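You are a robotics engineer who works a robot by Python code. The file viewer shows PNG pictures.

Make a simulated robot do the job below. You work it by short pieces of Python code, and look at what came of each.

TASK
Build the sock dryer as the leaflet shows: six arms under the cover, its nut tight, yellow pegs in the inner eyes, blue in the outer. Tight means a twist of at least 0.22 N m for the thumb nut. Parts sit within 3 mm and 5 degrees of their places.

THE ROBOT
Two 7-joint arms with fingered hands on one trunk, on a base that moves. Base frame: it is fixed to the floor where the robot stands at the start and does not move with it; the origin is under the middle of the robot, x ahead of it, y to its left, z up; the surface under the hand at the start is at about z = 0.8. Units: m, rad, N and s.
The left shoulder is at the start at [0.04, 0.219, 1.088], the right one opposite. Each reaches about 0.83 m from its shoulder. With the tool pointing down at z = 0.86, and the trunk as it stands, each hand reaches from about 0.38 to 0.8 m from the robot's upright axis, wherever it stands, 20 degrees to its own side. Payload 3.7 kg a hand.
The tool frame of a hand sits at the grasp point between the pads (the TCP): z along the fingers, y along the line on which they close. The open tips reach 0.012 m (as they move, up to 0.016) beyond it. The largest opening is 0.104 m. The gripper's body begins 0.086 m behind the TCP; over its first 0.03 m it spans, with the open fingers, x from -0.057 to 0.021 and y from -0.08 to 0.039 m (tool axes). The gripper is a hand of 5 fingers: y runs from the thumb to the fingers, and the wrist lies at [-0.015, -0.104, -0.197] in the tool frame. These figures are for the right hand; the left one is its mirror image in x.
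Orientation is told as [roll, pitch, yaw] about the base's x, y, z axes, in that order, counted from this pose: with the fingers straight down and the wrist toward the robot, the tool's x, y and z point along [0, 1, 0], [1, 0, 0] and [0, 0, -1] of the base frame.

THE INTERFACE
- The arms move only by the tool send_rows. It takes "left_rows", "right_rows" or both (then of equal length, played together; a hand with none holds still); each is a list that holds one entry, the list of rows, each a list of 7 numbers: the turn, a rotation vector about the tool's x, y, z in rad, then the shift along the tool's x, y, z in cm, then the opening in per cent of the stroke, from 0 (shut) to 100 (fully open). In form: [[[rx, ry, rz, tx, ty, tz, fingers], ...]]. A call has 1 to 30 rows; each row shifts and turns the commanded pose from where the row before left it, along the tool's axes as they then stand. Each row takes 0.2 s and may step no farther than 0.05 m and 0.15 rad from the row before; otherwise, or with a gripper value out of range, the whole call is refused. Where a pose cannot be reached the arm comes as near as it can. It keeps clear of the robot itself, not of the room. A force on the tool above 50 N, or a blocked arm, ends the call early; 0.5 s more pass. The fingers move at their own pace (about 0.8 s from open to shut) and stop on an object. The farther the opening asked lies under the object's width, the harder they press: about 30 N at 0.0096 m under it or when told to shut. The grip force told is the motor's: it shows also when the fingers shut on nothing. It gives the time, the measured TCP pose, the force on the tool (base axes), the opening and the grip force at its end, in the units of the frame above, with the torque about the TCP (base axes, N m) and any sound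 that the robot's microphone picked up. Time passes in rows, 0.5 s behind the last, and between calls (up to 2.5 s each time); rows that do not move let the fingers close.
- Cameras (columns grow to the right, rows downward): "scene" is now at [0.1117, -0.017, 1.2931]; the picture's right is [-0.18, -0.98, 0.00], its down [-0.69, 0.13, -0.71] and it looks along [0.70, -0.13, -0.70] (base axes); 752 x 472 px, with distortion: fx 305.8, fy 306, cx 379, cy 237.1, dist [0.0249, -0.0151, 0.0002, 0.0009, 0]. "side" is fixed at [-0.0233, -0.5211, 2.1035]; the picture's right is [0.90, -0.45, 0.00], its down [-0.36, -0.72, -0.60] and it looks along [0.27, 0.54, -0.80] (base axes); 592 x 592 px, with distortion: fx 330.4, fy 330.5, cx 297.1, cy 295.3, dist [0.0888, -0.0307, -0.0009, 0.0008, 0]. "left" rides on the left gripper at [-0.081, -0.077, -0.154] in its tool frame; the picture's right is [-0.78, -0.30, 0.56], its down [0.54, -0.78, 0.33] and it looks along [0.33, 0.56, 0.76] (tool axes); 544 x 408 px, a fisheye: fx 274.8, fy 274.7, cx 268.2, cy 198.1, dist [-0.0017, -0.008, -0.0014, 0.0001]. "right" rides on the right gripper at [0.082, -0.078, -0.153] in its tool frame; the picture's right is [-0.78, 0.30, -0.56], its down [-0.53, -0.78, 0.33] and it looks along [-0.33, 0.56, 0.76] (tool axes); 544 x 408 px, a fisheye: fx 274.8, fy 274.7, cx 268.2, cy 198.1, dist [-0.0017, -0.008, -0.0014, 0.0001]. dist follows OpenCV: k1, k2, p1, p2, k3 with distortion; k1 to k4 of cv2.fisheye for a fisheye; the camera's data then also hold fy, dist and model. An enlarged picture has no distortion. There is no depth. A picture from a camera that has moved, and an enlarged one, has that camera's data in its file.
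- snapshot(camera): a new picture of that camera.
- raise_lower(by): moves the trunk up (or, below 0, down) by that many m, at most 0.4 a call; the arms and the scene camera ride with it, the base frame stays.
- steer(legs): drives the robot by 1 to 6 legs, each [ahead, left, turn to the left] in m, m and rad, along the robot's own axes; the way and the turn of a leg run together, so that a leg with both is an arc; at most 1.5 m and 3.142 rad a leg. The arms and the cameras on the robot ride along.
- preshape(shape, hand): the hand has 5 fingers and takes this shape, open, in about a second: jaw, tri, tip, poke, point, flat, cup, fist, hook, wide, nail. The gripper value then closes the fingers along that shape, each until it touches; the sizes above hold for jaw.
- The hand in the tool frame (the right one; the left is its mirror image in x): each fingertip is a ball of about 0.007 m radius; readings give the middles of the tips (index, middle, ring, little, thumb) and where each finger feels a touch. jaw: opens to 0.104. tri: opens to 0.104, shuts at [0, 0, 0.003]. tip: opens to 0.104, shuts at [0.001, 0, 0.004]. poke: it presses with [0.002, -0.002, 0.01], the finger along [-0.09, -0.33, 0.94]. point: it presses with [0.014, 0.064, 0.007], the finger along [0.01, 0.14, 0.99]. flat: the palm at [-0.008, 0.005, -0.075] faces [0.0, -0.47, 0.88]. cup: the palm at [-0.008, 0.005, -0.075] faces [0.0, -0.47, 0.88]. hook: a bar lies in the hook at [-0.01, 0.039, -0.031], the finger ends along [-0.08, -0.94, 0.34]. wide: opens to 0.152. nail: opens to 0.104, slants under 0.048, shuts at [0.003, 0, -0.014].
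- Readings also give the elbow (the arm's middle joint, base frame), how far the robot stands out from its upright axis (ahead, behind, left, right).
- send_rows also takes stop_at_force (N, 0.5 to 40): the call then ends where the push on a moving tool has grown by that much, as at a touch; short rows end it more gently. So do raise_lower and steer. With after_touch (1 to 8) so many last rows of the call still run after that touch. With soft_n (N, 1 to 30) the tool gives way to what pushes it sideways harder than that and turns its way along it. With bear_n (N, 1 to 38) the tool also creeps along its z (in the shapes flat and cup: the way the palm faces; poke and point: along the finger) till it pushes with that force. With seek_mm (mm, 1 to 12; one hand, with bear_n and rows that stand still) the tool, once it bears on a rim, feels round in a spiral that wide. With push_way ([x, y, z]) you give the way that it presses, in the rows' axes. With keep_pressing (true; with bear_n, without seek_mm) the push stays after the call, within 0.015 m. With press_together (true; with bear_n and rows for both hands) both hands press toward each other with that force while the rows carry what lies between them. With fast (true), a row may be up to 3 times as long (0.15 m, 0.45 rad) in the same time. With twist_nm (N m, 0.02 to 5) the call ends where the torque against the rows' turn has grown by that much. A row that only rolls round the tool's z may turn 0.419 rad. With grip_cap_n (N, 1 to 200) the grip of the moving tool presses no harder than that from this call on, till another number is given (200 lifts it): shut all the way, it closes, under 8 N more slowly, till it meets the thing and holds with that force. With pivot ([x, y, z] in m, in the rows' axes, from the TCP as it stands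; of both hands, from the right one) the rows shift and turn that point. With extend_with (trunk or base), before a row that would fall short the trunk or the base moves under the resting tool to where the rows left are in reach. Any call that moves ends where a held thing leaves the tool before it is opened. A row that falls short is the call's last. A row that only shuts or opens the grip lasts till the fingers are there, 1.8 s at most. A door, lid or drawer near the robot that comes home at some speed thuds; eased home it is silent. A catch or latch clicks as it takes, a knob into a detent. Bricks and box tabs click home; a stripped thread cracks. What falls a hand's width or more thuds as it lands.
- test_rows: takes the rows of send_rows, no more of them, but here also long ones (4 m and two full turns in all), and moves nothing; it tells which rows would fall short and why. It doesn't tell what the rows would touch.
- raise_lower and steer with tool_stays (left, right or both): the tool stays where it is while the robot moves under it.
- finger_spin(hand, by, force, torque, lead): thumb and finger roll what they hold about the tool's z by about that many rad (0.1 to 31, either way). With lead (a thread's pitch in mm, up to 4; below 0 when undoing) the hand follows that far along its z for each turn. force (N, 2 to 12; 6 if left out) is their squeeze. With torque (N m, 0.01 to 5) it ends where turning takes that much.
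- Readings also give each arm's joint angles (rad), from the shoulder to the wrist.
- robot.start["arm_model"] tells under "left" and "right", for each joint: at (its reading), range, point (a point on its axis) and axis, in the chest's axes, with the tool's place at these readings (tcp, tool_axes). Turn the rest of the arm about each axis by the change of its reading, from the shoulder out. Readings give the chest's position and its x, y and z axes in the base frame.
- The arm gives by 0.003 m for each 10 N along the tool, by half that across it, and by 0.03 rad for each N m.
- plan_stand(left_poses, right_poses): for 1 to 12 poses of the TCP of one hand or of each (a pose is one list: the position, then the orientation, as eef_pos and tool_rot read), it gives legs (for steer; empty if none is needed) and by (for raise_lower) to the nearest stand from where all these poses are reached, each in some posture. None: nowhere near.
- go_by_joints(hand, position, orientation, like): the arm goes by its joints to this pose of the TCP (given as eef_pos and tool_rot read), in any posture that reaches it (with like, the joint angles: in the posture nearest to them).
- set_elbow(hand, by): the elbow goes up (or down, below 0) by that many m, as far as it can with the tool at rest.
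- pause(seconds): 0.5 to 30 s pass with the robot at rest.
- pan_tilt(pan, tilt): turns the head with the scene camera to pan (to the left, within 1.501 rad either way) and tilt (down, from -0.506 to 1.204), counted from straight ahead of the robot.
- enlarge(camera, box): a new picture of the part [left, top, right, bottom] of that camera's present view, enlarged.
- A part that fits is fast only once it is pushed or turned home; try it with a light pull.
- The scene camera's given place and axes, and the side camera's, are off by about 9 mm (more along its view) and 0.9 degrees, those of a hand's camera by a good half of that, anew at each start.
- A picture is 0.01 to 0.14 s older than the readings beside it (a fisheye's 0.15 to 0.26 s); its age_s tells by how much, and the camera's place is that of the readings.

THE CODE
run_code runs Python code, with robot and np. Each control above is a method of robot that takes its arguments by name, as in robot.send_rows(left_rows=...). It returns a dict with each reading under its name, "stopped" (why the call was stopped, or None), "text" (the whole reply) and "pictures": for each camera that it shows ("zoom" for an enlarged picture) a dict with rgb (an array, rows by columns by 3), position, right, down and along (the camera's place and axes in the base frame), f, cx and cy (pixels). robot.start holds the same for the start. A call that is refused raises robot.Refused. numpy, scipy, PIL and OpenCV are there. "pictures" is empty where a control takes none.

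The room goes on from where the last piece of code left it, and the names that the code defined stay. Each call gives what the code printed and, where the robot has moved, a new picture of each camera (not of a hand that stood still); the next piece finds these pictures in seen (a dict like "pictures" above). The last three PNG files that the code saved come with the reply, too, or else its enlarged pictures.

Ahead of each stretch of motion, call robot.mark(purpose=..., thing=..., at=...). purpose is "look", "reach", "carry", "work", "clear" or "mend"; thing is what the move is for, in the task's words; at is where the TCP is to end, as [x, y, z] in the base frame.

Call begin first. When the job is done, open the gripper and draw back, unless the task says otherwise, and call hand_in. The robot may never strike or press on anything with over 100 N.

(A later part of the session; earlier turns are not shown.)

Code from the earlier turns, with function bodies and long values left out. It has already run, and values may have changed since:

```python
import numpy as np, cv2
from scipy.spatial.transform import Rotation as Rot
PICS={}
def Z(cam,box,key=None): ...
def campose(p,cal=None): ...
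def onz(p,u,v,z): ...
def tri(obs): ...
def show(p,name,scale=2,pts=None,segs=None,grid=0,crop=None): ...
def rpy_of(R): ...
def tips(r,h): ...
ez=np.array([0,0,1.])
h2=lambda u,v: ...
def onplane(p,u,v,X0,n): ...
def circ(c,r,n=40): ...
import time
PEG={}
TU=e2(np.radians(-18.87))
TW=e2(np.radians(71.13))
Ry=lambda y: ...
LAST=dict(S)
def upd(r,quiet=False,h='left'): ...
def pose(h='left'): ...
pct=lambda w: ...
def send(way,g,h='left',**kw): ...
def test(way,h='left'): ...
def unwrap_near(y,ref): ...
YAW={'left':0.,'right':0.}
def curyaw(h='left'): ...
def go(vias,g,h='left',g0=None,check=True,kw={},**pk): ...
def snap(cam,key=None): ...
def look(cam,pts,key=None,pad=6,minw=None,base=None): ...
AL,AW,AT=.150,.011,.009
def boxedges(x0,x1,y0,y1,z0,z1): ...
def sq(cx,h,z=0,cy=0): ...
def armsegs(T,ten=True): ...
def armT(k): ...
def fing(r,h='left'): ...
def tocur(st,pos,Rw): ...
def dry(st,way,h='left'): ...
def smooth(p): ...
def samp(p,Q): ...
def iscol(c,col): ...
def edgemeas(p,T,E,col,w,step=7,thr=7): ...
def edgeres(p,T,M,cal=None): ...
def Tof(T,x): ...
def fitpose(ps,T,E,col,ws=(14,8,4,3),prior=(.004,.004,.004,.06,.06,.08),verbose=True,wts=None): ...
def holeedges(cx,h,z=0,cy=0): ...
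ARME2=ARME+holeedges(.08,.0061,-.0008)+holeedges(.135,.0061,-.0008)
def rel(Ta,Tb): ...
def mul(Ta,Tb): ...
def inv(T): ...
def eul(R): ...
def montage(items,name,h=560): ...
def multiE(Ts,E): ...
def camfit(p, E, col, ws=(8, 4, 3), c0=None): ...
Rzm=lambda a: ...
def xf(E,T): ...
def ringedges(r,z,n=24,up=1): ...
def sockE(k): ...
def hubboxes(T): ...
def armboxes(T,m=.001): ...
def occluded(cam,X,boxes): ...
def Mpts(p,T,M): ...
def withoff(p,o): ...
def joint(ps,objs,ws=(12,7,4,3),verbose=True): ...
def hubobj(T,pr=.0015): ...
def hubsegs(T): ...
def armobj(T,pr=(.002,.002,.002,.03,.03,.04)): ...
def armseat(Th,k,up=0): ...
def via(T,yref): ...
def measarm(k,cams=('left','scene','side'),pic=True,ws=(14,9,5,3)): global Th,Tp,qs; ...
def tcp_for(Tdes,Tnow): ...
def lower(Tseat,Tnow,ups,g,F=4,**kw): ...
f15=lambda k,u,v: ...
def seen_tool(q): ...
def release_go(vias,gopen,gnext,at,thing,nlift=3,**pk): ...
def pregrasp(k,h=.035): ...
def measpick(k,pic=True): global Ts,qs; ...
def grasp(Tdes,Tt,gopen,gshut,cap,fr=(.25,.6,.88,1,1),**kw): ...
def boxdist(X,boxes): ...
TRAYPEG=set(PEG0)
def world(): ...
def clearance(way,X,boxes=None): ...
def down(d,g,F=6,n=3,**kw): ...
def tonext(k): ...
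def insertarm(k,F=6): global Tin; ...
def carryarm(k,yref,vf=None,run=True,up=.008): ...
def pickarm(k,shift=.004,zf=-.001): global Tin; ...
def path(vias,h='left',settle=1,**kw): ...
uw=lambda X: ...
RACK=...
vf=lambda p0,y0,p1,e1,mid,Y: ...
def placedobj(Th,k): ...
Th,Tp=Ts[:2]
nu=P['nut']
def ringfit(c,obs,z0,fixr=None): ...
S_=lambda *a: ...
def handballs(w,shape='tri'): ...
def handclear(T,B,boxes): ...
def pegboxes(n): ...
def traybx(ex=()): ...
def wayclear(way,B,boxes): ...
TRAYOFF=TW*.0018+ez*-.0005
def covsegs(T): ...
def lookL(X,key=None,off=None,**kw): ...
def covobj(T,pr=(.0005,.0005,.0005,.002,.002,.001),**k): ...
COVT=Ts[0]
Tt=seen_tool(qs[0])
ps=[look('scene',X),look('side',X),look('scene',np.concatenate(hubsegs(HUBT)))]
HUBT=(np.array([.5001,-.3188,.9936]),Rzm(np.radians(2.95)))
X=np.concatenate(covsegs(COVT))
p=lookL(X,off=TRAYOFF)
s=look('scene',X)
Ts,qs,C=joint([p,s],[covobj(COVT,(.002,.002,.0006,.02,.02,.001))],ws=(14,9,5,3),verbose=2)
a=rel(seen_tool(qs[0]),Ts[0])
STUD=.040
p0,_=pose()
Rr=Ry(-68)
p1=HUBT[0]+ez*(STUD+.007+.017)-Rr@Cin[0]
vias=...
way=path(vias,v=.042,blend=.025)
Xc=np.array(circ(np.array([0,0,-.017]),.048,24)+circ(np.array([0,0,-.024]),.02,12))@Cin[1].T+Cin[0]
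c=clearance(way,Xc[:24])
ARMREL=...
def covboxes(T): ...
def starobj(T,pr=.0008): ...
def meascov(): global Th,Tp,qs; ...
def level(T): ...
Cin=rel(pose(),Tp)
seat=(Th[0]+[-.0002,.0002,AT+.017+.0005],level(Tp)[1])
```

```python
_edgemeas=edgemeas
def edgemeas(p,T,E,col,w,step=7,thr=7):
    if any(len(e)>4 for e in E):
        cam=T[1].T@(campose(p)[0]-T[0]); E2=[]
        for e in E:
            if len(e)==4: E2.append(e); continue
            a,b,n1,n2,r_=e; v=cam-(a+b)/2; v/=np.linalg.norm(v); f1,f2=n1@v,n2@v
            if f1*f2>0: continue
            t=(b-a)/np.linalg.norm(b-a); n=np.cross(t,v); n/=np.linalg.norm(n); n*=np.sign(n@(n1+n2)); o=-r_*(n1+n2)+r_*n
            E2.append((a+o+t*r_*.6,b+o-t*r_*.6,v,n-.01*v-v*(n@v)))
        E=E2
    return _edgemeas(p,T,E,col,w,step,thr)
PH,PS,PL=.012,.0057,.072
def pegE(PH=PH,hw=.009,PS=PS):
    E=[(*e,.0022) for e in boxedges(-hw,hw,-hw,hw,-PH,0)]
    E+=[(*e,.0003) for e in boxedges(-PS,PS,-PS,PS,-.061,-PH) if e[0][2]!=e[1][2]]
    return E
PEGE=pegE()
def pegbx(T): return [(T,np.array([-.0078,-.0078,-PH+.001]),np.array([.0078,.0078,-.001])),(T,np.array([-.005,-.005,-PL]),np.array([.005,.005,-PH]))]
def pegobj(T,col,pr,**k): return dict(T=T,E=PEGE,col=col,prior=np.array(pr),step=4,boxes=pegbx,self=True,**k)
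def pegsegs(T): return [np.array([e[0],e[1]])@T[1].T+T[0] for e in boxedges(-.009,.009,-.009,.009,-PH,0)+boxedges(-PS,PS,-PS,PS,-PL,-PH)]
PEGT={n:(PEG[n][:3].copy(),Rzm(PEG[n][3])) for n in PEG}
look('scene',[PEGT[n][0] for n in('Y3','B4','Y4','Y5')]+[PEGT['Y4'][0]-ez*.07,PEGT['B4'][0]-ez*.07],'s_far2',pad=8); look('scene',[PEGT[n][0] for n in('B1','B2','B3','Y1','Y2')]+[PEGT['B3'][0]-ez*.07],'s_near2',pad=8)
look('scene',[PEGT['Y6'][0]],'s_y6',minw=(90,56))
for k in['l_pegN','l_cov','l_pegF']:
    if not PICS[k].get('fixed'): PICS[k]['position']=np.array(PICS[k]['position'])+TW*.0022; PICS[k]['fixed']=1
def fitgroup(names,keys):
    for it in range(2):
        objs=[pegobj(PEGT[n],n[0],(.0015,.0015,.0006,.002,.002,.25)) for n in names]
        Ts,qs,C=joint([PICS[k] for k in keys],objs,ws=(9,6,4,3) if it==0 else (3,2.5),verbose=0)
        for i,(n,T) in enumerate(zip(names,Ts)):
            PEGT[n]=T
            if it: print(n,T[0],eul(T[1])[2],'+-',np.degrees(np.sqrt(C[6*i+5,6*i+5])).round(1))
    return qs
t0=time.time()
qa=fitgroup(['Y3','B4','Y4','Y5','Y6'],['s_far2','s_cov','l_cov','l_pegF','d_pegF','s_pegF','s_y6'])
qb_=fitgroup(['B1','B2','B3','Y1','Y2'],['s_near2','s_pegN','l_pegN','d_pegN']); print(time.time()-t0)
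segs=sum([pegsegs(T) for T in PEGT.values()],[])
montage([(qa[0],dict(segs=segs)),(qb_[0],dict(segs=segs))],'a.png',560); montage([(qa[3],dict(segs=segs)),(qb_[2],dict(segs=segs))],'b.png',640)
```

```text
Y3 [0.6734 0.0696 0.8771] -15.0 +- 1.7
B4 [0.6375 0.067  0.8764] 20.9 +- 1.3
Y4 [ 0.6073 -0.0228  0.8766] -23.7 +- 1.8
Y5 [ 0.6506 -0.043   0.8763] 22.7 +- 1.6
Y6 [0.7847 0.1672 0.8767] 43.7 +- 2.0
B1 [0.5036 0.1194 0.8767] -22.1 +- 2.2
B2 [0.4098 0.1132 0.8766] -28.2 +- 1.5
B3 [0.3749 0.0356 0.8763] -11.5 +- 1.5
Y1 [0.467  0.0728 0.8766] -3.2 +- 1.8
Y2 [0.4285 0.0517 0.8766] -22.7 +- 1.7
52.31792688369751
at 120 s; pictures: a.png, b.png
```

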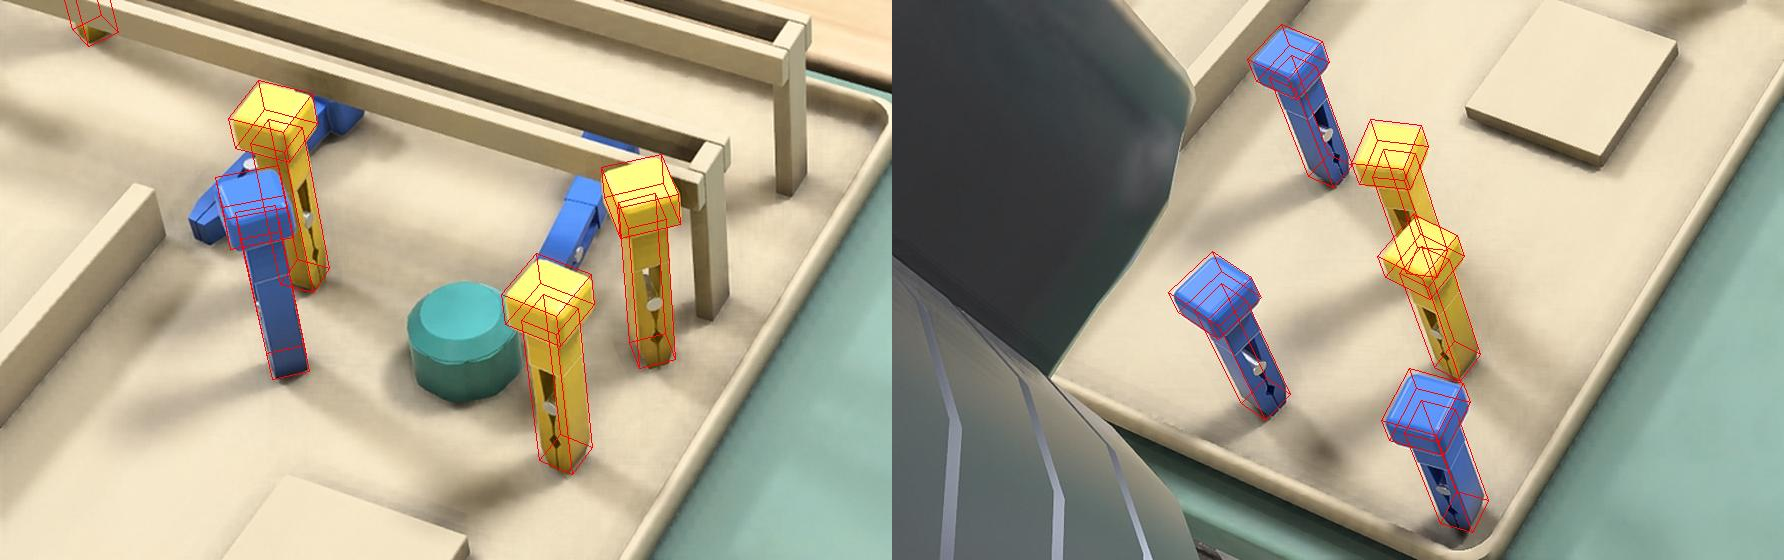

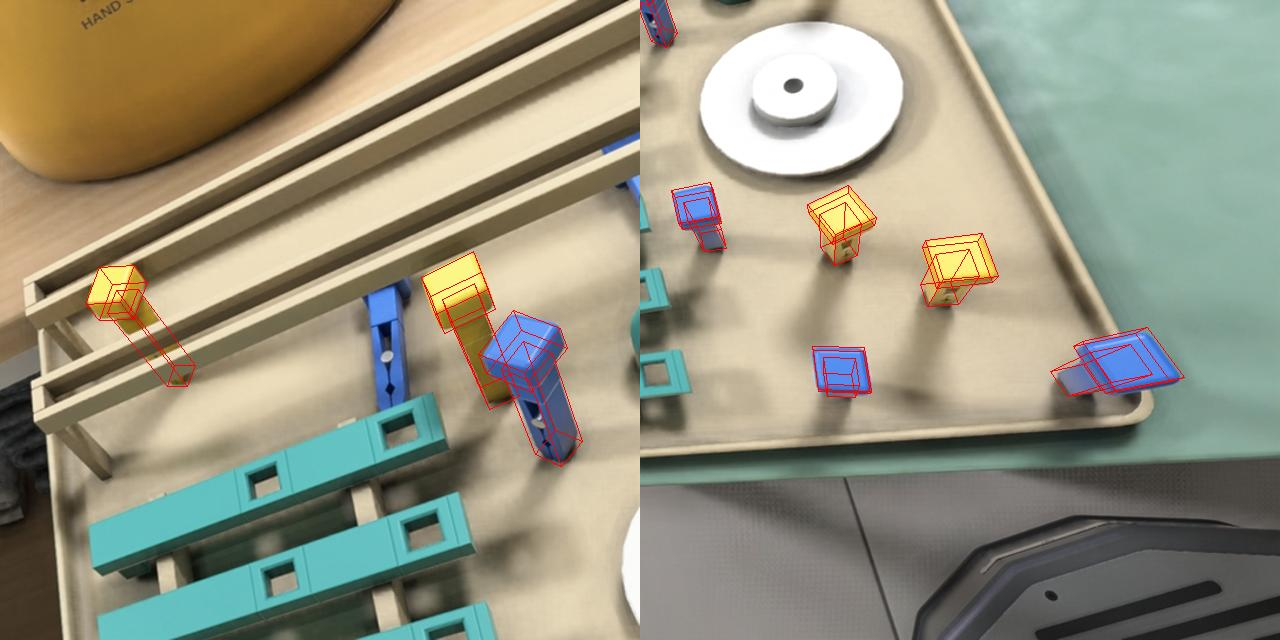

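```python
FLOOR=.8045
def lying(tip,head,roll=0):
    z=(head-tip)/np.linalg.norm(head-tip); y=np.cross(ez,z); y/=np.linalg.norm(y); return head,np.stack([np.cross(y,z),y,z],1)
pF=PICS['d_pegF']
for n,a_,b_ in[('B5',(357,567),(597,555)),('B6',(487,877),(727,817))]:
    t_,h_=onz(pF,*h2(*a_),FLOOR+.0055),onz(pF,*h2(*b_),FLOOR+.009); PEGT[n]=lying(t_,h_); print(n,uw(t_),uw(h_),np.linalg.norm(h_-t_))
TRAYPEG|={'B5','B6'}
def pegboxes(n):
    T=PEGT[n]; return [(T,np.array([-.009,-.009,-.012]),np.array([.009,.009,0])),(T,np.array([-.006,-.006,-.072]),np.array([.006,.006,-.012]))]
FL=[((np.zeros(3),np.eye(3)),np.array([0,-1,.7]),np.array([1.2,1,FLOOR]))]
Rx=lambda a:Rot.from_euler('x',a,degrees=True).as_matrix(); Ryy=lambda a:Rot.from_euler('y',a,degrees=True).as_matrix()
def nutsearch(B,yaws,tilts=range(-40,41,10),leans=(-8,0,8),zc=.8175):
    bx=sum([pegboxes(n) for n in('Y3','B4','Y4','Y5','B6')],[])+RACK[:1]+RACK[2:3]; out=[]
    for y in yaws:
        for tl in tilts:
            for ln in leans:
                R=Ry(y)@Ryy(tl)@Rx(ln); p=np.r_[nu[:2],zc]-R@[0,0,.004]
                c=handclear((p,R),B,bx)
                if c>-.001: c=min([c]+[handclear((p-R[:,2]*h,R),B,bx) for h in(.01,.02,.03,.045,.06)])
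                out.append((round(c*1000,1),y,tl,ln))
    return sorted(out,reverse=True)
res=nutsearch(handballs(.038,'tip'),range(-130,111,5)); print(res[:25])
print([r_ for r_ in res if r_[2]==0][:6])
```

```text
B5 [0.6162 0.3222 0.81  ] [0.6895 0.3138 0.8135] 0.07389568195326392
B6 [0.6237 0.2087 0.81  ] [0.6991 0.2167 0.8135] 0.07591625833616213
[(np.float64(0.8), 85, 0, 0), (np.float64(0.8), 65, 10, 0), (np.float64(0.2), 80, 0, 0), (np.float64(-0.1), -65, 10, -8), (np.float64(-0.3), -60, 10, -8), (np.float64(-0.3), -70, 10, 0), (np.float64(-0.6), 70, 10, 0), (np.float64(-0.7), 90, 0, 0), (np.float64(-1.0), 75, 20, 8), (np.float64(-1.1), 110, 10, 0), (np.float64(-1.1), -130, 10, 0), (np.float64(-1.3), -65, 10, 0), (np.float64(-1.5), -125, 10, 0), (np.float64(-1.5), -130, 0, 0), (np.float64(-1.6), 105, 10, 0), (np.float64(-1.6), 95, 20, 8), (np.float64(-1.7), 95, -10, 0), (np.float64(-1.7), 90, 10, 8), (np.float64(-1.7), 70, 20, 8), (np.float64(-1.7), 60, 10, 0), (np.float64(-1.7), -55, 10, -8), (np.float64(-1.9), 95, 0, 0), (np.float64(-1.9), -15, 0, -8), (np.float64(-1.9), -80, 10, 8), (np.float64(-2.0), 75, 10, 0)]
[(np.float64(0.8), 85, 0, 0), (np.float64(0.2), 80, 0, 0), (np.float64(-0.7), 90, 0, 0), (np.float64(-1.5), -130, 0, 0), (np.float64(-1.9), 95, 0, 0), (np.float64(-1.9), -15, 0, -8)]
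at 120 s; pictures: none, as the robot has not moved
```

```python
COVER=(np.array([.5003,-.3181,1.0205]),np.eye(3))
p0,_=pose(); pg=np.r_[nu[:2],.925]-TRAYOFF
vias=[(p0+ez*.05,-68),(np.r_[p0[:2]*.4+pg[:2]*.6,1.07],25),(pg+ez*.03,82),(pg,82)]
print(wayclear(path(vias,v=.046,w=.145),handballs(.05),world()))
r=release_go(vias,pct(.05),pct(.05),np.r_[nu[:2],.822],("cover","thumb nut"),v=.046,w=.145)
r=upd(robot.preshape(shape="tip",hand="left"))
r=upd(robot.send_rows(left_rows=[[[0,0,0,0,0,.6,pct(.038)],[0,0,0,0,0,1.0,pct(.038)],[0,0,0,0,0,.6,pct(.038)],[0,0,0,0,0,0,pct(.038)],[0,0,0,0,0,0,pct(.038)]]])); fing(r)
B=handballs(LAST['left_grip_width'],'tip'); T=pose(); X=B[:-11,:3]@T[1].T+T[0]
for c,n in zip(('scene','side','left'),'abc'): show(look(c,X,c+'_tip',pad=8,minw=(50,50)),n+'.png',1.6 if c!='left' else 1.3,grid=50,pts=tips(LAST,'left')+TRAYOFF)
```

```text
[11 18 27 30 37 51 58 58 57 56 56 58 59 56 54 56 65 77 89 72 50 39 39]
t 126.1 left [0.6413 0.0127 0.9272] [ 0.1 -0.3 82.2] F [0.4, 0.1, 0.7] T [0.02, 0.0, 0.0] w 0.0491 g 0.0 stop None ["left joints allow a turn about the tool's z of: [4.712, -0.873]"]
t 127.0 left [0.6414 0.0127 0.9275] [ 0.2 -0.3 82.2] F [-0.3, -0.3, -0.7] T [-0.01, -0.02, -0.03] w 0.099 g 0.1 stop None []
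t 128.5 left [0.6408 0.0142 0.9053] [ 0.1 -0.3 82.2] F [0.2, 1.1, -0.2] T [-0.01, 0.03, 0.02] w 0.0381 g 0.1 stop None ["left joints allow a turn about the tool's z of: [1.92, -1.047]"]
['left_fingertips: [[0.0006, 0.0258, 0.004], [0.0087, -0.0047, -0.0482], [0.0249, -0.0066, -0.0553], [0.0359, -0.0079, -0.0614], [0.0004, -0.0281, 0.0027]]']
at 128 s; pictures: scene, left, side, a.png, b.png, c.png
```

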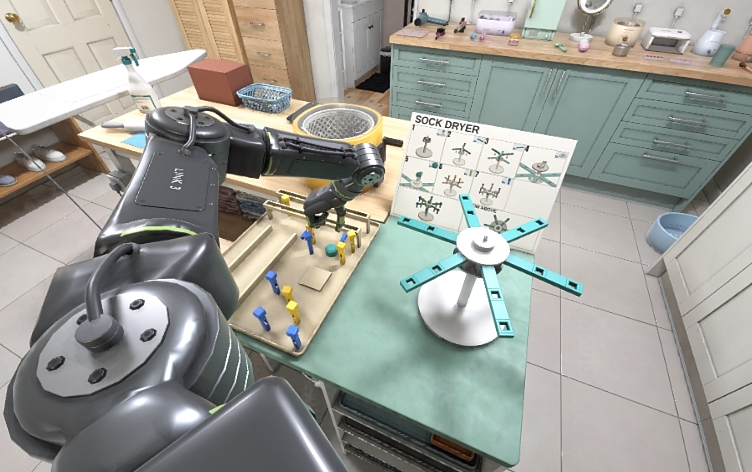

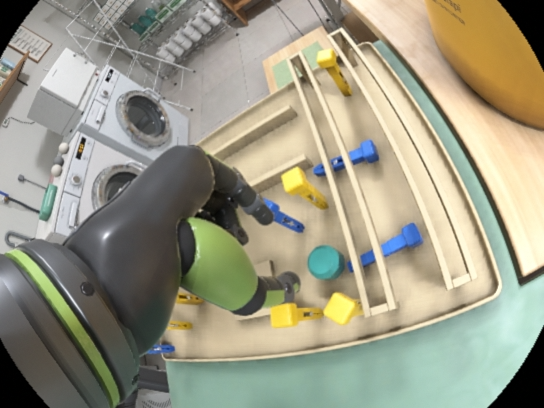

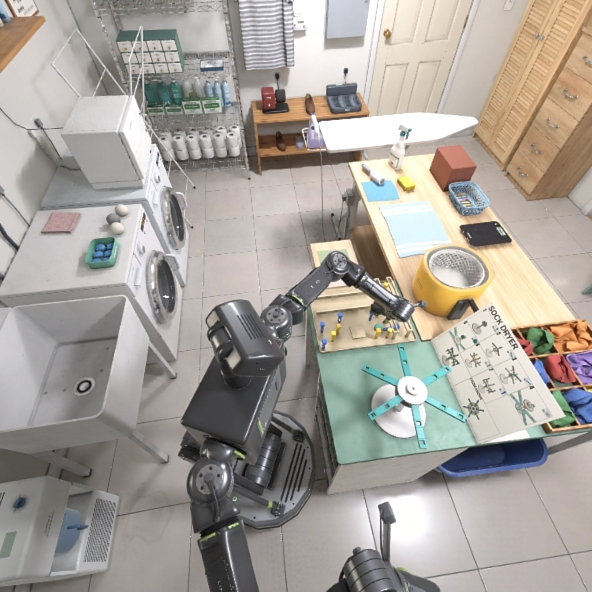

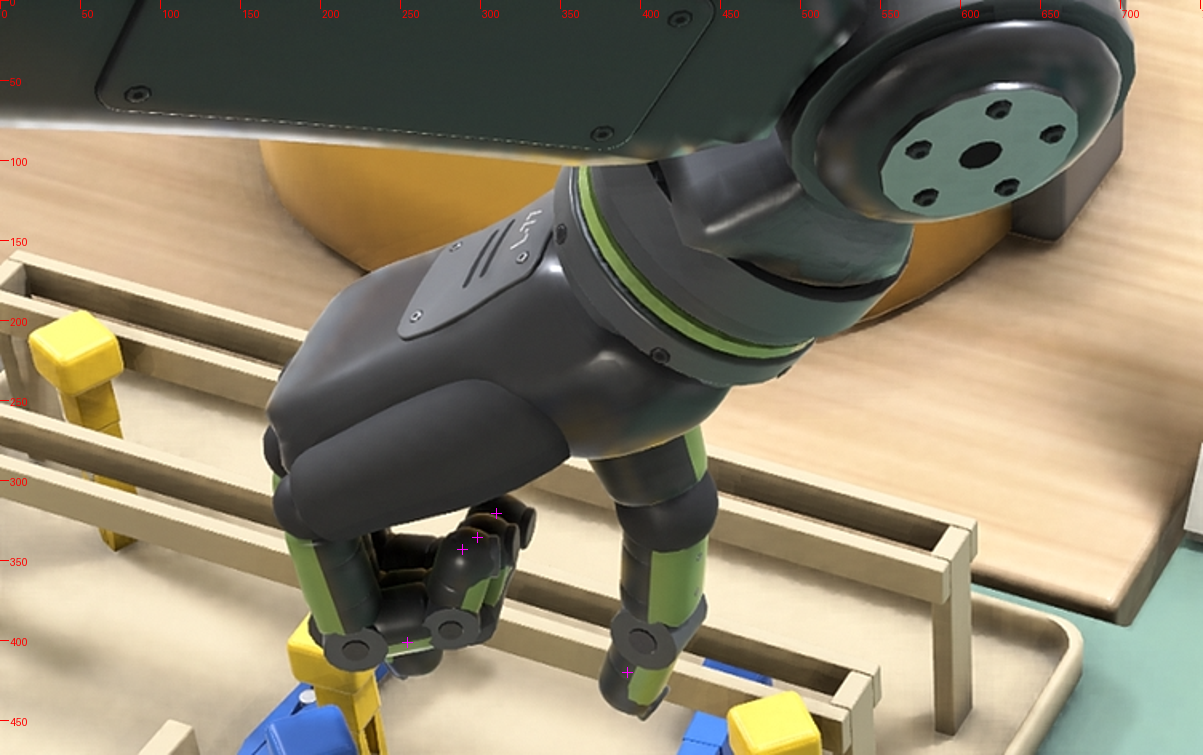

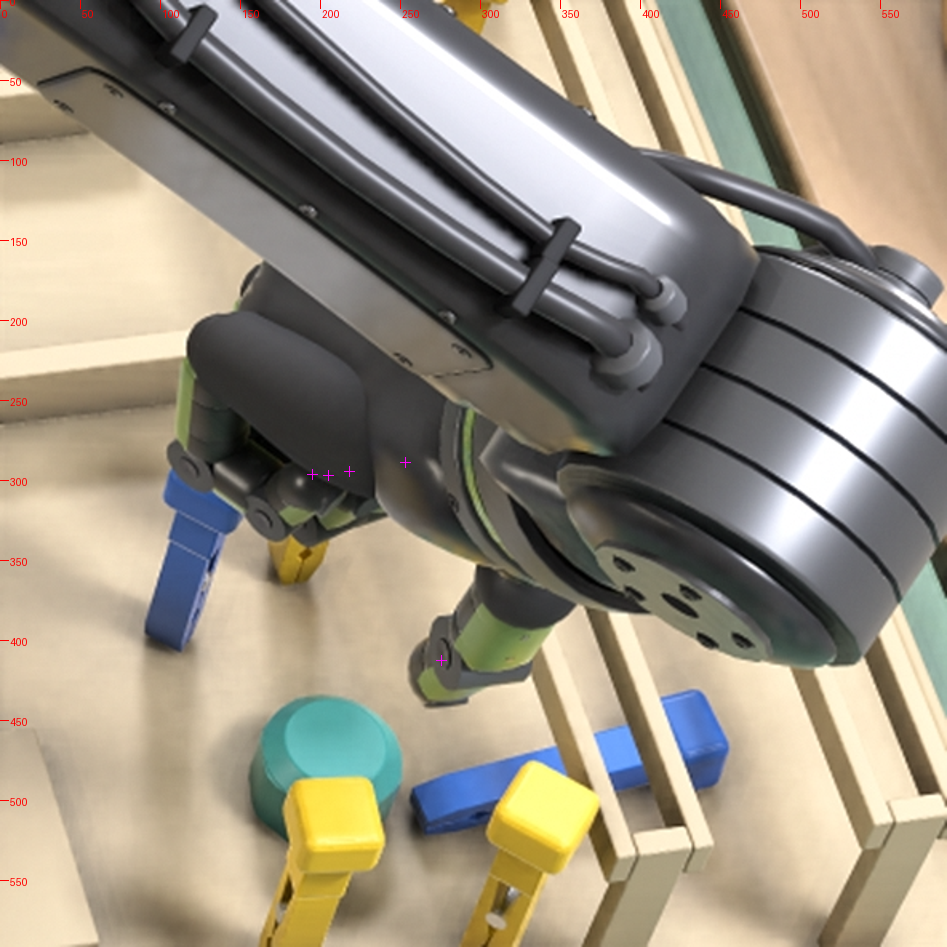

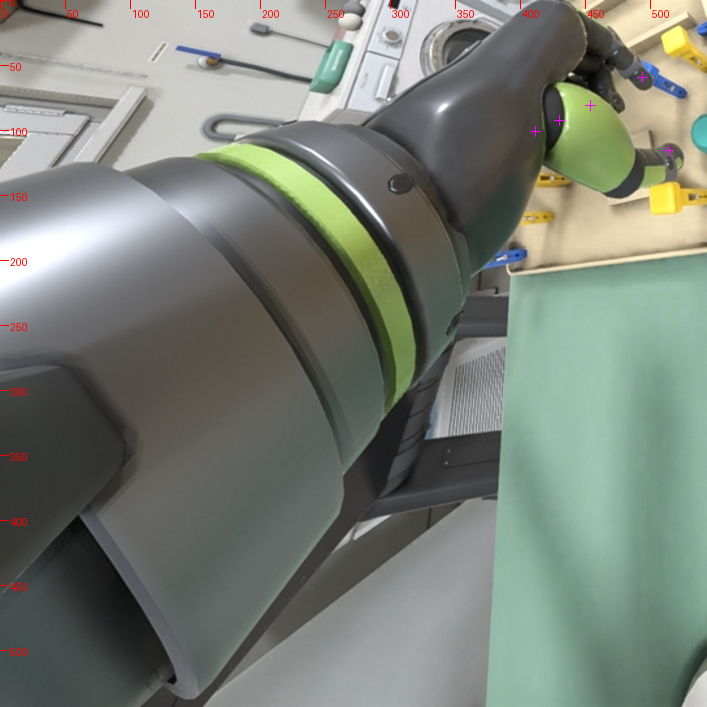

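```python
f16=lambda k,u,v:(k,(u+.5)/1.6-.5,(v+.5)/1.6-.5)
Tt=(pose()[0]+TRAYOFF,pose()[1])
def ttri(nm,o):
    X,e=tri(o); print(nm,(Tt[1].T@(X-Tt[0])*1000).round(1),(e*1000).round(1))
ttri('litPIP',[f16('scene_tip',355,650),f16('side_tip',189,466)]); ttri('litDIP',[f16('scene_tip',451,631),f16('side_tip',260,519)])
ttri('thIP',[f16('scene_tip',642,638),f16('side_tip',447,655)]); ttri('litMCP',[f16('scene_tip',305,503),f16('side_tip',222,350)]); ttri('thtip',[f16('scene_tip',631,682),f16('side_tip',440,672)])
p=Z('left',[195,150,305,320],'l_tip2'); p['position']=np.array(p['position'])+TRAYOFF
s=look('scene',np.array([[0,.045,-.03],[0.04,.03,-.06],[0,-.05,-.05],[0,-.03,.01]])@Tt[1].T+Tt[0],'s_tip2',minw=(60,40))
show(p,'a.png',1.6,grid=50); show(s,'b.png',1.6,grid=50)
```

```text
litPIP [ 51.1  13.5 -41.8] [0.1 0.1]
litDIP [ 44.2  -6.  -45.2] [0.1 0.1]
thIP [  7.2 -35.4 -15.4] [0.5 0.5]
litMCP [ 47.5  19.6 -78.3] [0.8 0.8]
thtip [  0.6 -28.9   5.6] [0.2 0.2]
at 128 s; pictures: a.png, b.png
```

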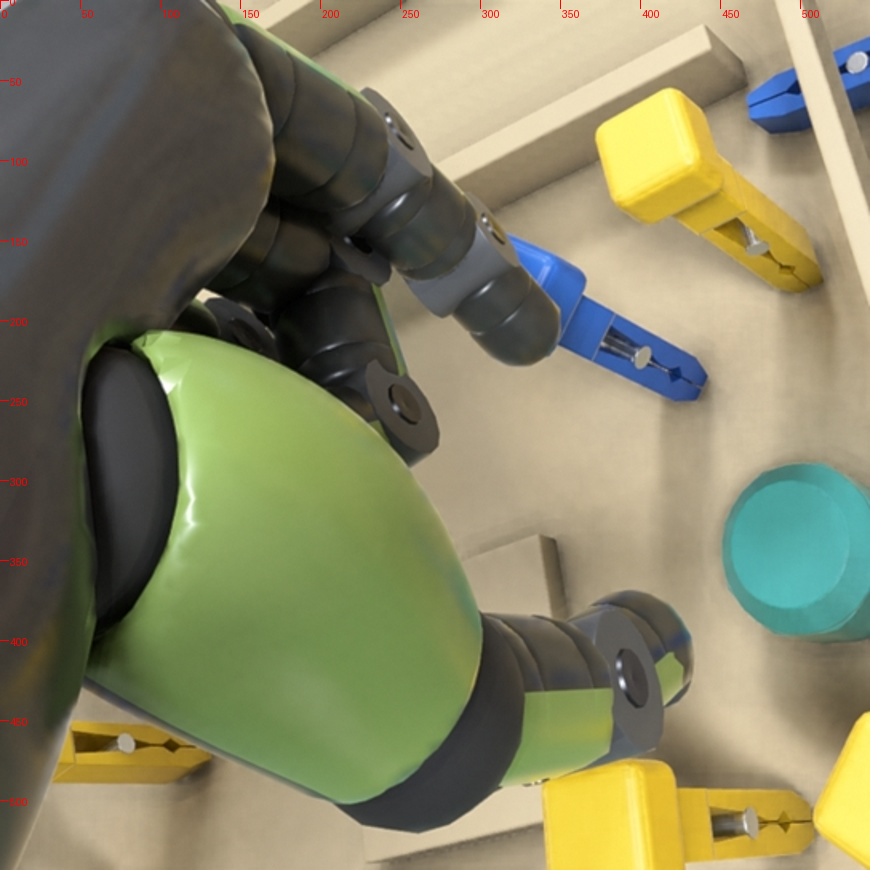

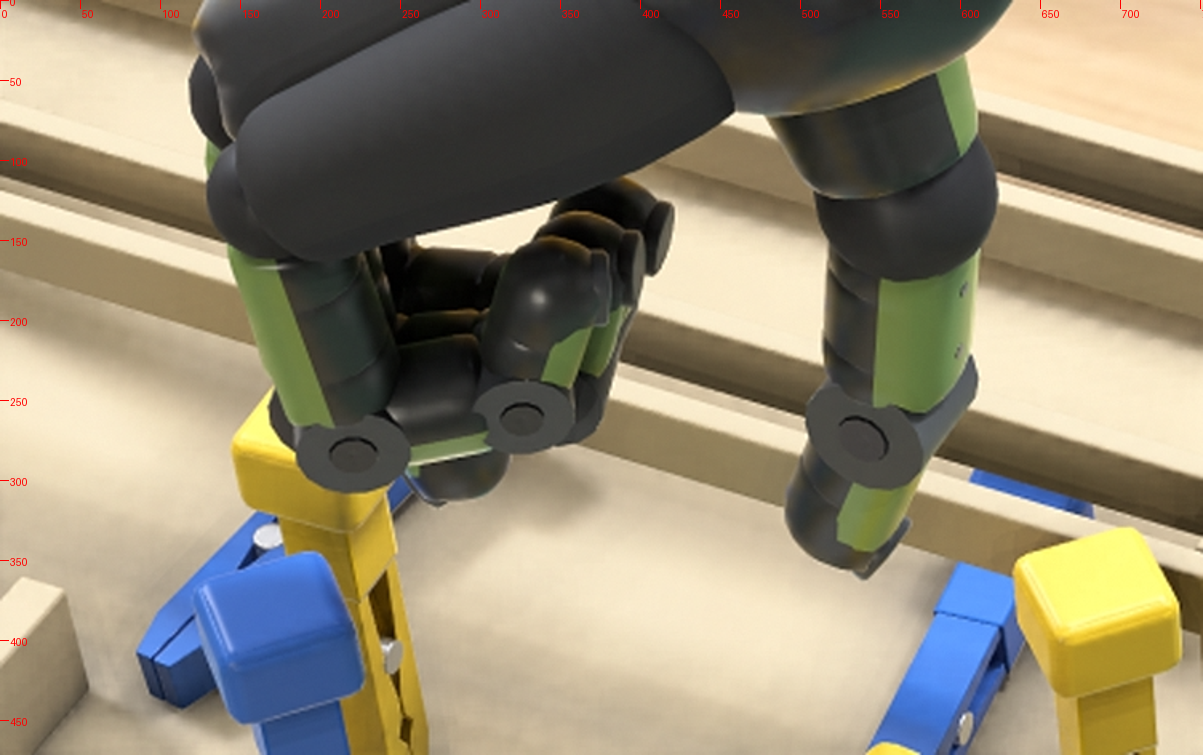

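```python
def tpl(nm,k,u,v,x):
    X=onplane(PICS[k],*f16(k,u,v)[1:],Tt[0]+Tt[1][:,0]*x,Tt[1][:,0]); print(nm,(Tt[1].T@(X-Tt[0])*1000).round(1))
tpl('iDIP','l_tip2',492,227,-.009); tpl('iPIP','l_tip2',401,130,-.013); tpl('itip','l_tip2',518,325,.0006); tpl('mDIP','l_tip2',404,403,.001); tpl('mPIP','l_tip2',362,247,.001); tpl('thIP','l_tip2',632,675,-.0075)
ttri('thMCP',[f16('s_tip2',905,205),f16('l_tip2',430,715)]); ttri('itip',[f16('s_tip2',462,455),f16('l_tip2',518,325)])
def tipballs(w):
    a=w/2+.0077; k=(w-.038); L=[]
    def chain(*js):
        for (p,r),(q,s) in zip(js[:-1],js[1:]):
            for t in np.linspace(0,1,6): L.append(np.r_[np.array(p)*(1-t)+np.array(q)*t,r*(1-t)+s*t])
    chain(((.0006,a-.0005,.0055),.0078),((-.002,a+.0065-.08*k,-.008),.0088),((-.0055,a+.010-.2*k,-.034),.0095),((-.010,.022,-.078),.011))
    chain(((.0087,-.005,-.049),.008),((.0087,-.001,-.032),.009),((.0087,.026,-.031),.0095),((.009,.026,-.08),.011))
    chain(((.025,-.0066,-.056),.008),((.025,-.003,-.038),.009),((.026,.022,-.035),.0095),((.027,.024,-.08),.011))
    chain(((.036,-.008,-.062),.008),((.038,-.006,-.045),.0085),((.044,.0135,-.042),.009),((.046,.018,-.078),.011))
    chain(((0.0004,-a-.0015,.005),.0085),((0,-a-.0087+.1*k,-.0155),.0105),((0,-a-.010+.27*k,-.030),.0098),((.001,-a-.0115+.3*k,-.046),.0125),((.002,-.032,-.066),.017),((.003,-.028,-.088),.017))
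    for x in(0,.037): chain(((x,.012,-.093),.018),((x*.6+.004,-.05,-.122),.022),((.015,-.09,-.175),.045))
    L.append([-.083,-.08,-.158,.028])
    return np.array(L)
def ballsegs(p,T,B):
    c=campose(p)[0]; out=[]
    for b in B:
        X=T[1]@b[:3]+T[0]; v=(X-c)/np.linalg.norm(X-c); e1_=np.cross(v,ez); e1_/=np.linalg.norm(e1_); e2_=np.cross(v,e1_)
        out.append([X+b[3]*(np.cos(t)*e1_+np.sin(t)*e2_) for t in np.linspace(0,2*np.pi,20)])
    return out
B=tipballs(.0381)[:-25]; B=B[[i for i in range(len(B)) if i%6 in(0,3,5)]]
montage([(PICS[k],dict(segs=ballsegs(PICS[k],Tt,B))) for k in('l_tip2','s_tip2')],'a.png',680)
```

```text
iDIP [ -9.   31.8 -11.7]
iPIP [-13.   35.5 -36.6]
itip [ 0.6 25.3  4.8]
mDIP [  1.    0.3 -33.5]
mPIP [  1.   26.3 -32.5]
thIP [ -7.5 -38.3 -15.7]
thMCP [ -0.8 -41.4 -48.3] [0.5 0.5]
itip [ 0.6 24.5  5.2] [0.9 0.9]
at 128 s; pictures: a.png
```

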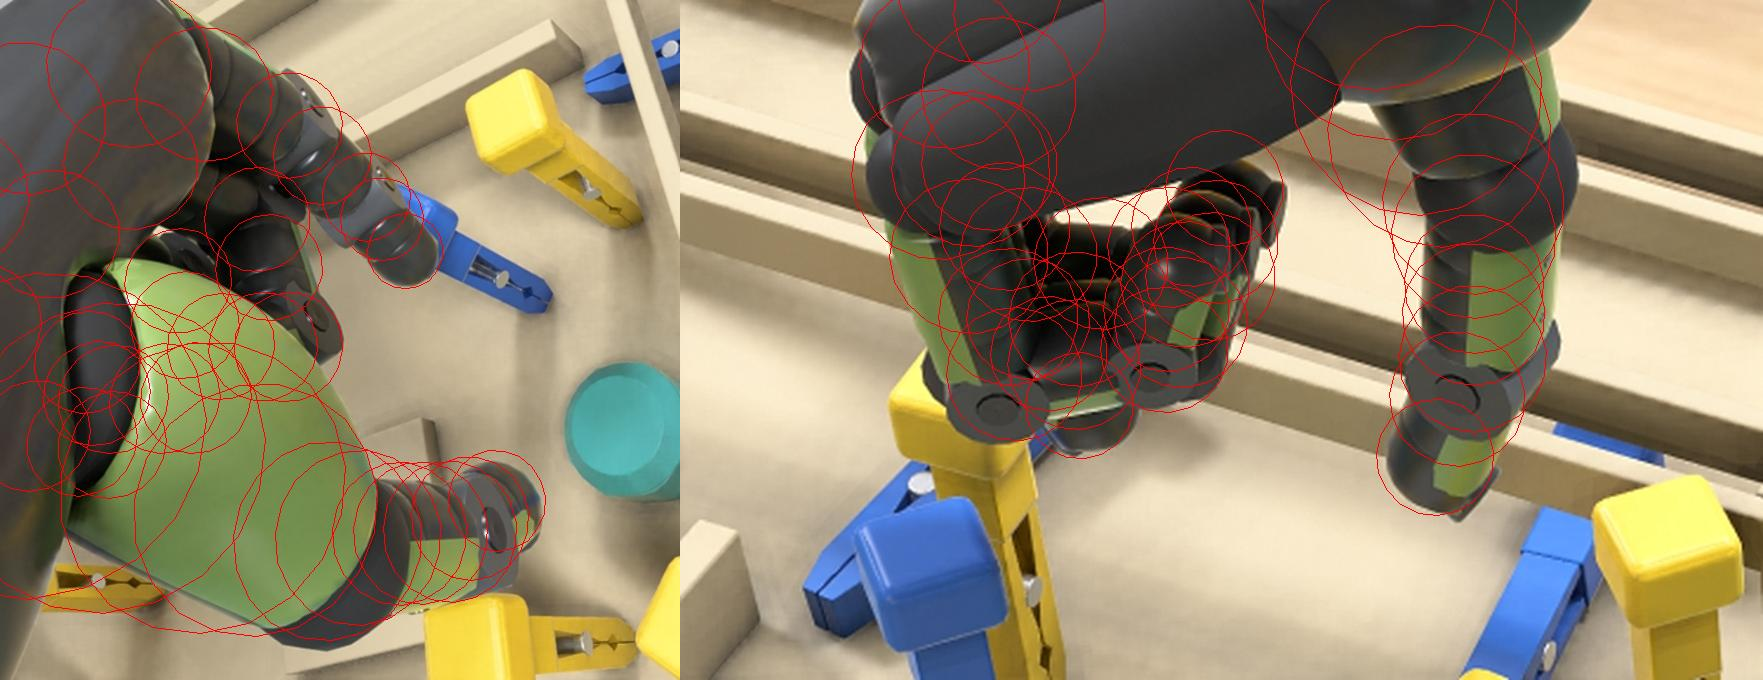

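```python
def tipballs(w):
    a=w/2+.0077; k=(w-.038); L=[]
    def chain(*js):
        for (p,r),(q,s) in zip(js[:-1],js[1:]):
            for t in np.linspace(0,1,6): L.append(np.r_[np.array(p)*(1-t)+np.array(q)*t,r*(1-t)+s*t])
    chain(((.0006,a-.001,.005),.0076),((-.002,a+.0055-.08*k,-.010),.0085),((-.0055,a+.009-.2*k,-.035),.009),((-.010,.022,-.078),.010))
    chain(((.0087,-.005,-.049),.008),((.0087,0,-.033),.009),((.0087,.0263,-.032),.009),((.009,.026,-.08),.010))
    chain(((.025,-.0066,-.056),.008),((.025,-.003,-.038),.009),((.026,.022,-.035),.009),((.027,.024,-.08),.010))
    chain(((.036,-.008,-.062),.008),((.038,-.006,-.045),.0085),((.044,.0135,-.042),.009),((.046,.018,-.078),.011))
    chain(((0.0004,-a-.0018,.005),.0085),((0,-a-.0098+.1*k,-.0155),.0105),((0,-a-.012+.2*k,-.030),.0095),((0,-a-.0147+.3*k,-.048),.012),((.002,-.036+.0*k,-.066),.0145),((.003,-.03,-.088),.016))
    for x in(0,.037): chain(((x,.012,-.093),.018),((x*.6+.004,-.05,-.122),.022),((.015,-.09,-.175),.045))
    L.append([-.083,-.08,-.158,.028])
    return np.array(L)
def nutsearch(B,yaws,tilts,leans,zc=.8185,dys=(0,)):
    bx=sum([pegboxes(n) for n in('Y3','B4','Y4','Y5')],[])+RACK[:1]+RACK[2:3]; out=[]
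    for y in yaws:
        for tl in tilts:
            for ln in leans:
              for dy in dys:
                R=Ry(y)@Ryy(tl)@Rx(ln); p=np.r_[nu[:2],zc]-R@[0,-.0012+dy,.004]
                c=handclear((p,R),B,bx); c2=min(c,handclear((p,R),B,pegboxes('B6'))+.003)
                if c2>.001: c2=min([c2]+[handclear((p-R[:,2]*h,R),B,bx) for h in(.01,.02,.03,.045,.06)])
                out.append((round(float(c2)*1000,1),round(float(c)*1000,1),y,tl,ln,dy))
    return sorted(out,reverse=True)
B=tipballs(.037)
res=nutsearch(B,range(-135,126,5),range(-50,51,10),(-8,0,8)); print(res[:16])
print([r_ for r_ in res if r_[3]==0][:6]); print(sorted(res,key=lambda r:-r[1])[:8])
```

```text
[(1.8, 3.1, -60, 10, -8, 0), (1.6, 1.6, -65, 10, -8, 0), (1.4, 1.4, 60, 10, 0, 0), (1.0, 4.5, -55, 10, -8, 0), (0.9, 0.9, 75, 0, 0, 0), (0.8, 1.7, -25, 10, -8, 0), (0.6, 4.4, -50, 10, -8, 0), (0.6, 3.2, -50, 20, -8, 0), (0.6, 1.0, -25, 20, -8, 0), (0.6, 0.6, -130, 10, 0, 0), (0.5, 0.5, -20, 20, -8, 0), (0.5, 0.5, -55, 20, -8, 0), (0.4, 6.3, -40, 10, -8, 0), (0.4, 5.0, -45, 10, -8, 0), (0.4, 4.7, -35, 10, -8, 0), (0.4, 3.8, -45, 0, -8, 0)]
[(0.9, 0.9, 75, 0, 0, 0), (0.4, 3.8, -45, 0, -8, 0), (0.4, 1.2, -50, 0, -8, 0), (0.3, 4.1, -40, 0, -8, 0), (0.3, 2.5, -35, 0, -8, 0), (0.3, 0.6, -30, 0, -8, 0)]
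[(0.4, 6.3, -40, 10, -8, 0), (0.4, 5.0, -45, 10, -8, 0), (0.4, 4.7, -35, 10, -8, 0), (1.0, 4.5, -55, 10, -8, 0), (0.6, 4.4, -50, 10, -8, 0), (0.3, 4.1, -40, 0, -8, 0), (0.4, 3.8, -45, 0, -8, 0), (0.6, 3.2, -50, 20, -8, 0)]
at 128 s; pictures: none, as the robot has not moved
```

```python
from scipy.optimize import minimize
# nut and lying pegs from this close, nearly overhead hand view
NUTE=ringedges(.012,0,12)+[(*e,) for e in ringedges(.0163,-.005,12)]
p=lookL([nu+TU*.05,nu-TU*.035,nu+TW*.07+ez*.05,nu-TW*.07+ez*.05],'l_nut',off=TRAYOFF,pad=10)
Ts,qs,C=joint([p,PICS['s_far2']],[dict(T=(nu.copy(),np.eye(3)),E=NUTE,col='T',prior=np.array([.001,.001,.0005,.002,.002,.001]),step=4)]+[pegobj(PEGT[n],n[0],(.0005,.0005,.0004,.002,.002,.05)) for n in('Y3','Y4','Y5','B4')],ws=(7,4,3),verbose=2)
nu=Ts[0][0].copy()
for n,T in zip(('Y3','Y4','Y5','B4'),Ts[1:]): PEGT[n]=T
show(qs[0],'a.png',1.5,segs=sum([pegsegs(PEGT[n]) for n in('Y3','Y4','Y5','B4','B5','B6')],[])+[circ(nu,.012),circ(nu-ez*.005,.0163)])
bx=sum([pegboxes(n) for n in('Y3','B4','Y4','Y5')],[]); rk=RACK[:1]+RACK[2:3]; b6=pegboxes('B6')
def nutpose(x,zc):
    R=Ry(x[0])@Ryy(x[1])@Rx(x[2]); return np.r_[nu[:2],zc]-R@[0,-.0012+x[3]*.001,.004],R
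for lim,zc in[(8,.8185),(12,.817),(16,.816)]:
  for x0 in([-40,10,-8,0],[-60,10,-8,0],[-20,20,-8,0],[65,10,0,0],[100,0,0,0]):
    def sc_(x):
        T=nutpose(x,zc); return min(handclear(T,B,bx),handclear(T,B,rk)+.002,handclear(T,B,b6)+.007)
    o=minimize(lambda x:-sc_(x)*1000+5*max(0,abs(x[2])-lim)+5*max(0,abs(x[3])-1),x0,method='Nelder-Mead',options=dict(initial_simplex=np.r_[[x0],x0+np.diag([8,8,4,.8])],maxfev=300))
    T=nutpose(o.x,zc); print(lim,o.x.round(1),[round(handclear(T,B,b)*1000,1) for b in(bx,rk,b6)])
```

```text
[('T', 'left', 80, 0.7), ('Y', 'left', 74, 0.86), ('Y', 'left', 88, 1.06), ('Y', 'left', 69, 1.07), ('B', 'left', 46, 0.41), ('T', 'scene', 86, 0.83), ('Y', 'scene', 69, 0.97), ('Y', 'scene', 87, 1.53), ('Y', 'scene', 85, 0.42), ('B', 'scene', 88, 1.17)]
  d [([-0.0, 0.1, 0.0], [0.01, -0.01, -0.0]), ([0.2, 0.2, -0.0], [0.02, 0.01, 0.65]), ([-0.0, -0.2, 0.1], [0.0, 0.0, 0.02]), ([-0.1, 0.0, 0.1], [-0.01, 0.0, 0.2]), ([-0.1, -0.1, -0.0], [0.01, 0.0, 2.08]), ([0.0, 0.3, -1.4], [-0.05, -0.04, -0.01]), ([0.1, -0.0, -0.1], [-0.01, -0.01, -0.01])]
8 [-44.4  10.   -8.   -1. ] [np.float64(4.5), np.float64(6.4), np.float64(-2.5)]
8 [-61.8  11.5  -7.7   1. ] [np.float64(6.3), np.float64(4.3), np.float64(-0.5)]
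8 [-24.4  15.7  -8.    1. ] [np.float64(4.9), np.float64(2.9), np.float64(-2.1)]
8 [60.4 11.   4.2  0.2] [np.float64(3.4), np.float64(7.2), np.float64(22.2)]
8 [96.3 14.4  6.2 -0.5] [np.float64(1.6), np.float64(2.1), np.float64(6.3)]
12 [-26.1  12.5 -12.   -1. ] [np.float64(5.7), np.float64(4.0), np.float64(-2.1)]
12 [-61.2  10.9 -12.    1. ] [np.float64(6.9), np.float64(6.0), np.float64(-0.1)]
12 [-19.  17. -12.   1.] [np.float64(6.2), np.float64(4.1), np.float64(-0.9)]
12 [60.4 10.9  4.   0.1] [np.float64(3.4), np.float64(7.1), np.float64(22.1)]
12 [97.4 15.4  5.6 -0.2] [np.float64(1.9), np.float64(-0.1), np.float64(5.3)]
16 [-24.6  17.  -16.   -1. ] [np.float64(5.9), np.float64(6.6), np.float64(-1.4)]
16 [-59.6  11.6 -16.    1. ] [np.float64(7.4), np.float64(9.3), np.float64(0.4)]
16 [-15.4  18.3 -16.    1. ] [np.float64(7.2), np.float64(5.9), np.float64(0.2)]
16 [60.7 10.7  3.8  0.1] [np.float64(3.4), np.float64(7.4), np.float64(21.8)]
16 [87.2 -5.2  2.5 -0. ] [np.float64(1.9), np.float64(22.3), np.float64(10.4)]
at 128 s; pictures: a.png
```

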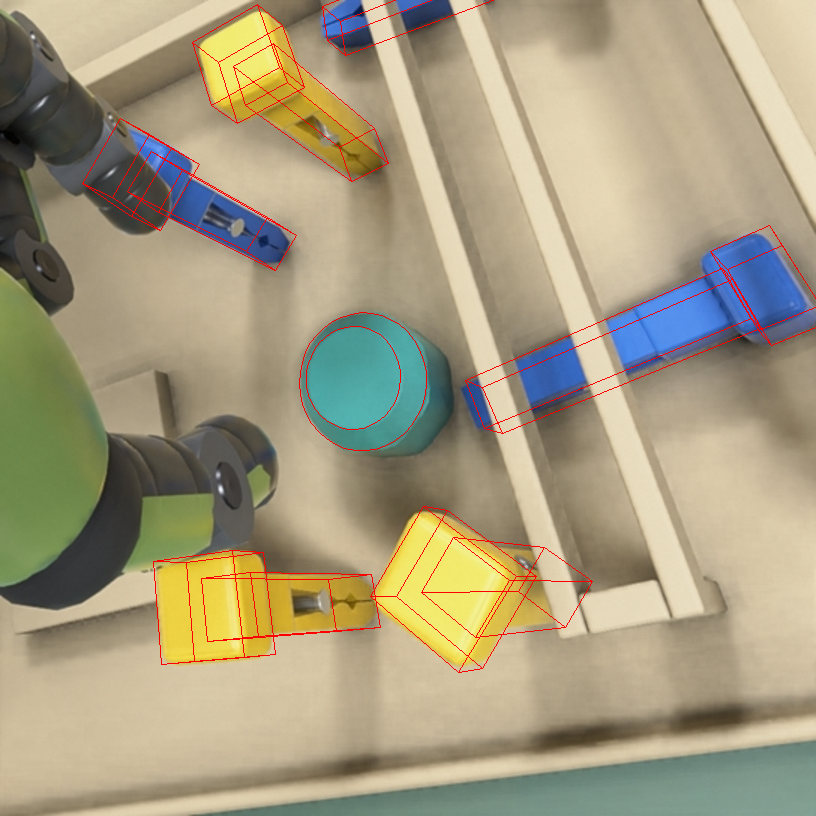

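```python
NUTB=[((nu,Rzm(k*np.pi/6)),np.array([-.0157,-.0042,-.022]),np.array([.0157,.0042,-.003])) for k in range(6)]
def nutway(x0,zc):
    hs=[0,.006,.012,.02,.03,.04,.052,.066]; out=[]; prev=np.zeros(2)
    T0=nutpose(x0,zc)
    for h in hs:
        def sc_(d):
            T=(T0[0]+np.r_[d*.001,h],T0[1]); return min(handclear(T,B,bx),handclear(T,B,rk)+.002,handclear(T,B,NUTB)+.007 if h>0 else 1,.009)
        d=prev if h==0 else minimize(lambda d:-sc_(d)*1000+.03*np.sum((d-prev)**2),prev,method='Nelder-Mead',options=dict(initial_simplex=np.r_[[prev],prev+np.eye(2)*2])).x
        prev=d; T=(T0[0]+np.r_[d*.001,h],T0[1]); out.append(T); print(h,d.round(1),[round(float(handclear(T,B,b))*1000,1) for b in(bx,rk,b6,NUTB)])
    return out
W=nutway([-61.5,11.3,-9,.7],.818)
print(np.degrees(rpy_of(W[0][1])),W[0][0])
e_n=np.degrees(rpy_of(W[0][1])); p0,_=pose()
way=path([(np.r_[p0[:2],.915],50),(W[-1][0]+ez*.02-TRAYOFF,e_n)]); print(len(way),wayclear(way,B,world()))
print(test(way[::2]+[(T[0]-TRAYOFF,T[1]) for T in W[::-1]]))
```

```text
0 [0. 0.] [6.4, 4.5, -0.5, 2.2]
0.006 [-1.5  1. ] [7.8, 9.3, 5.3, 1.3]
0.012 [-3.5  1.5] [9.0, 13.1, 11.5, 4.1]
0.02 [-4.   1.3] [9.0, 17.6, 19.0, 8.7]
0.03 [-6.4 -0. ] [9.0, 19.5, 29.1, 15.6]
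0.04 [-6.8 -0.3] [9.0, 19.9, 38.8, 24.2]
0.052 [-6.8 -0.3] [9.0, 20.5, 50.5, 35.3]
0.066 [-6.8 -0.3] [11.0, 26.2, 64.3, 48.7]
[ 11.4372  -8.8241 -63.2776] [0.6421 0.0131 0.822 ]
22 [21 21 22 23 25 26 26 26 27 27 28 30 31 33 35 34 31 28 25 23 23 23]
every row is in reach
at 128 s; pictures: scene, side
```

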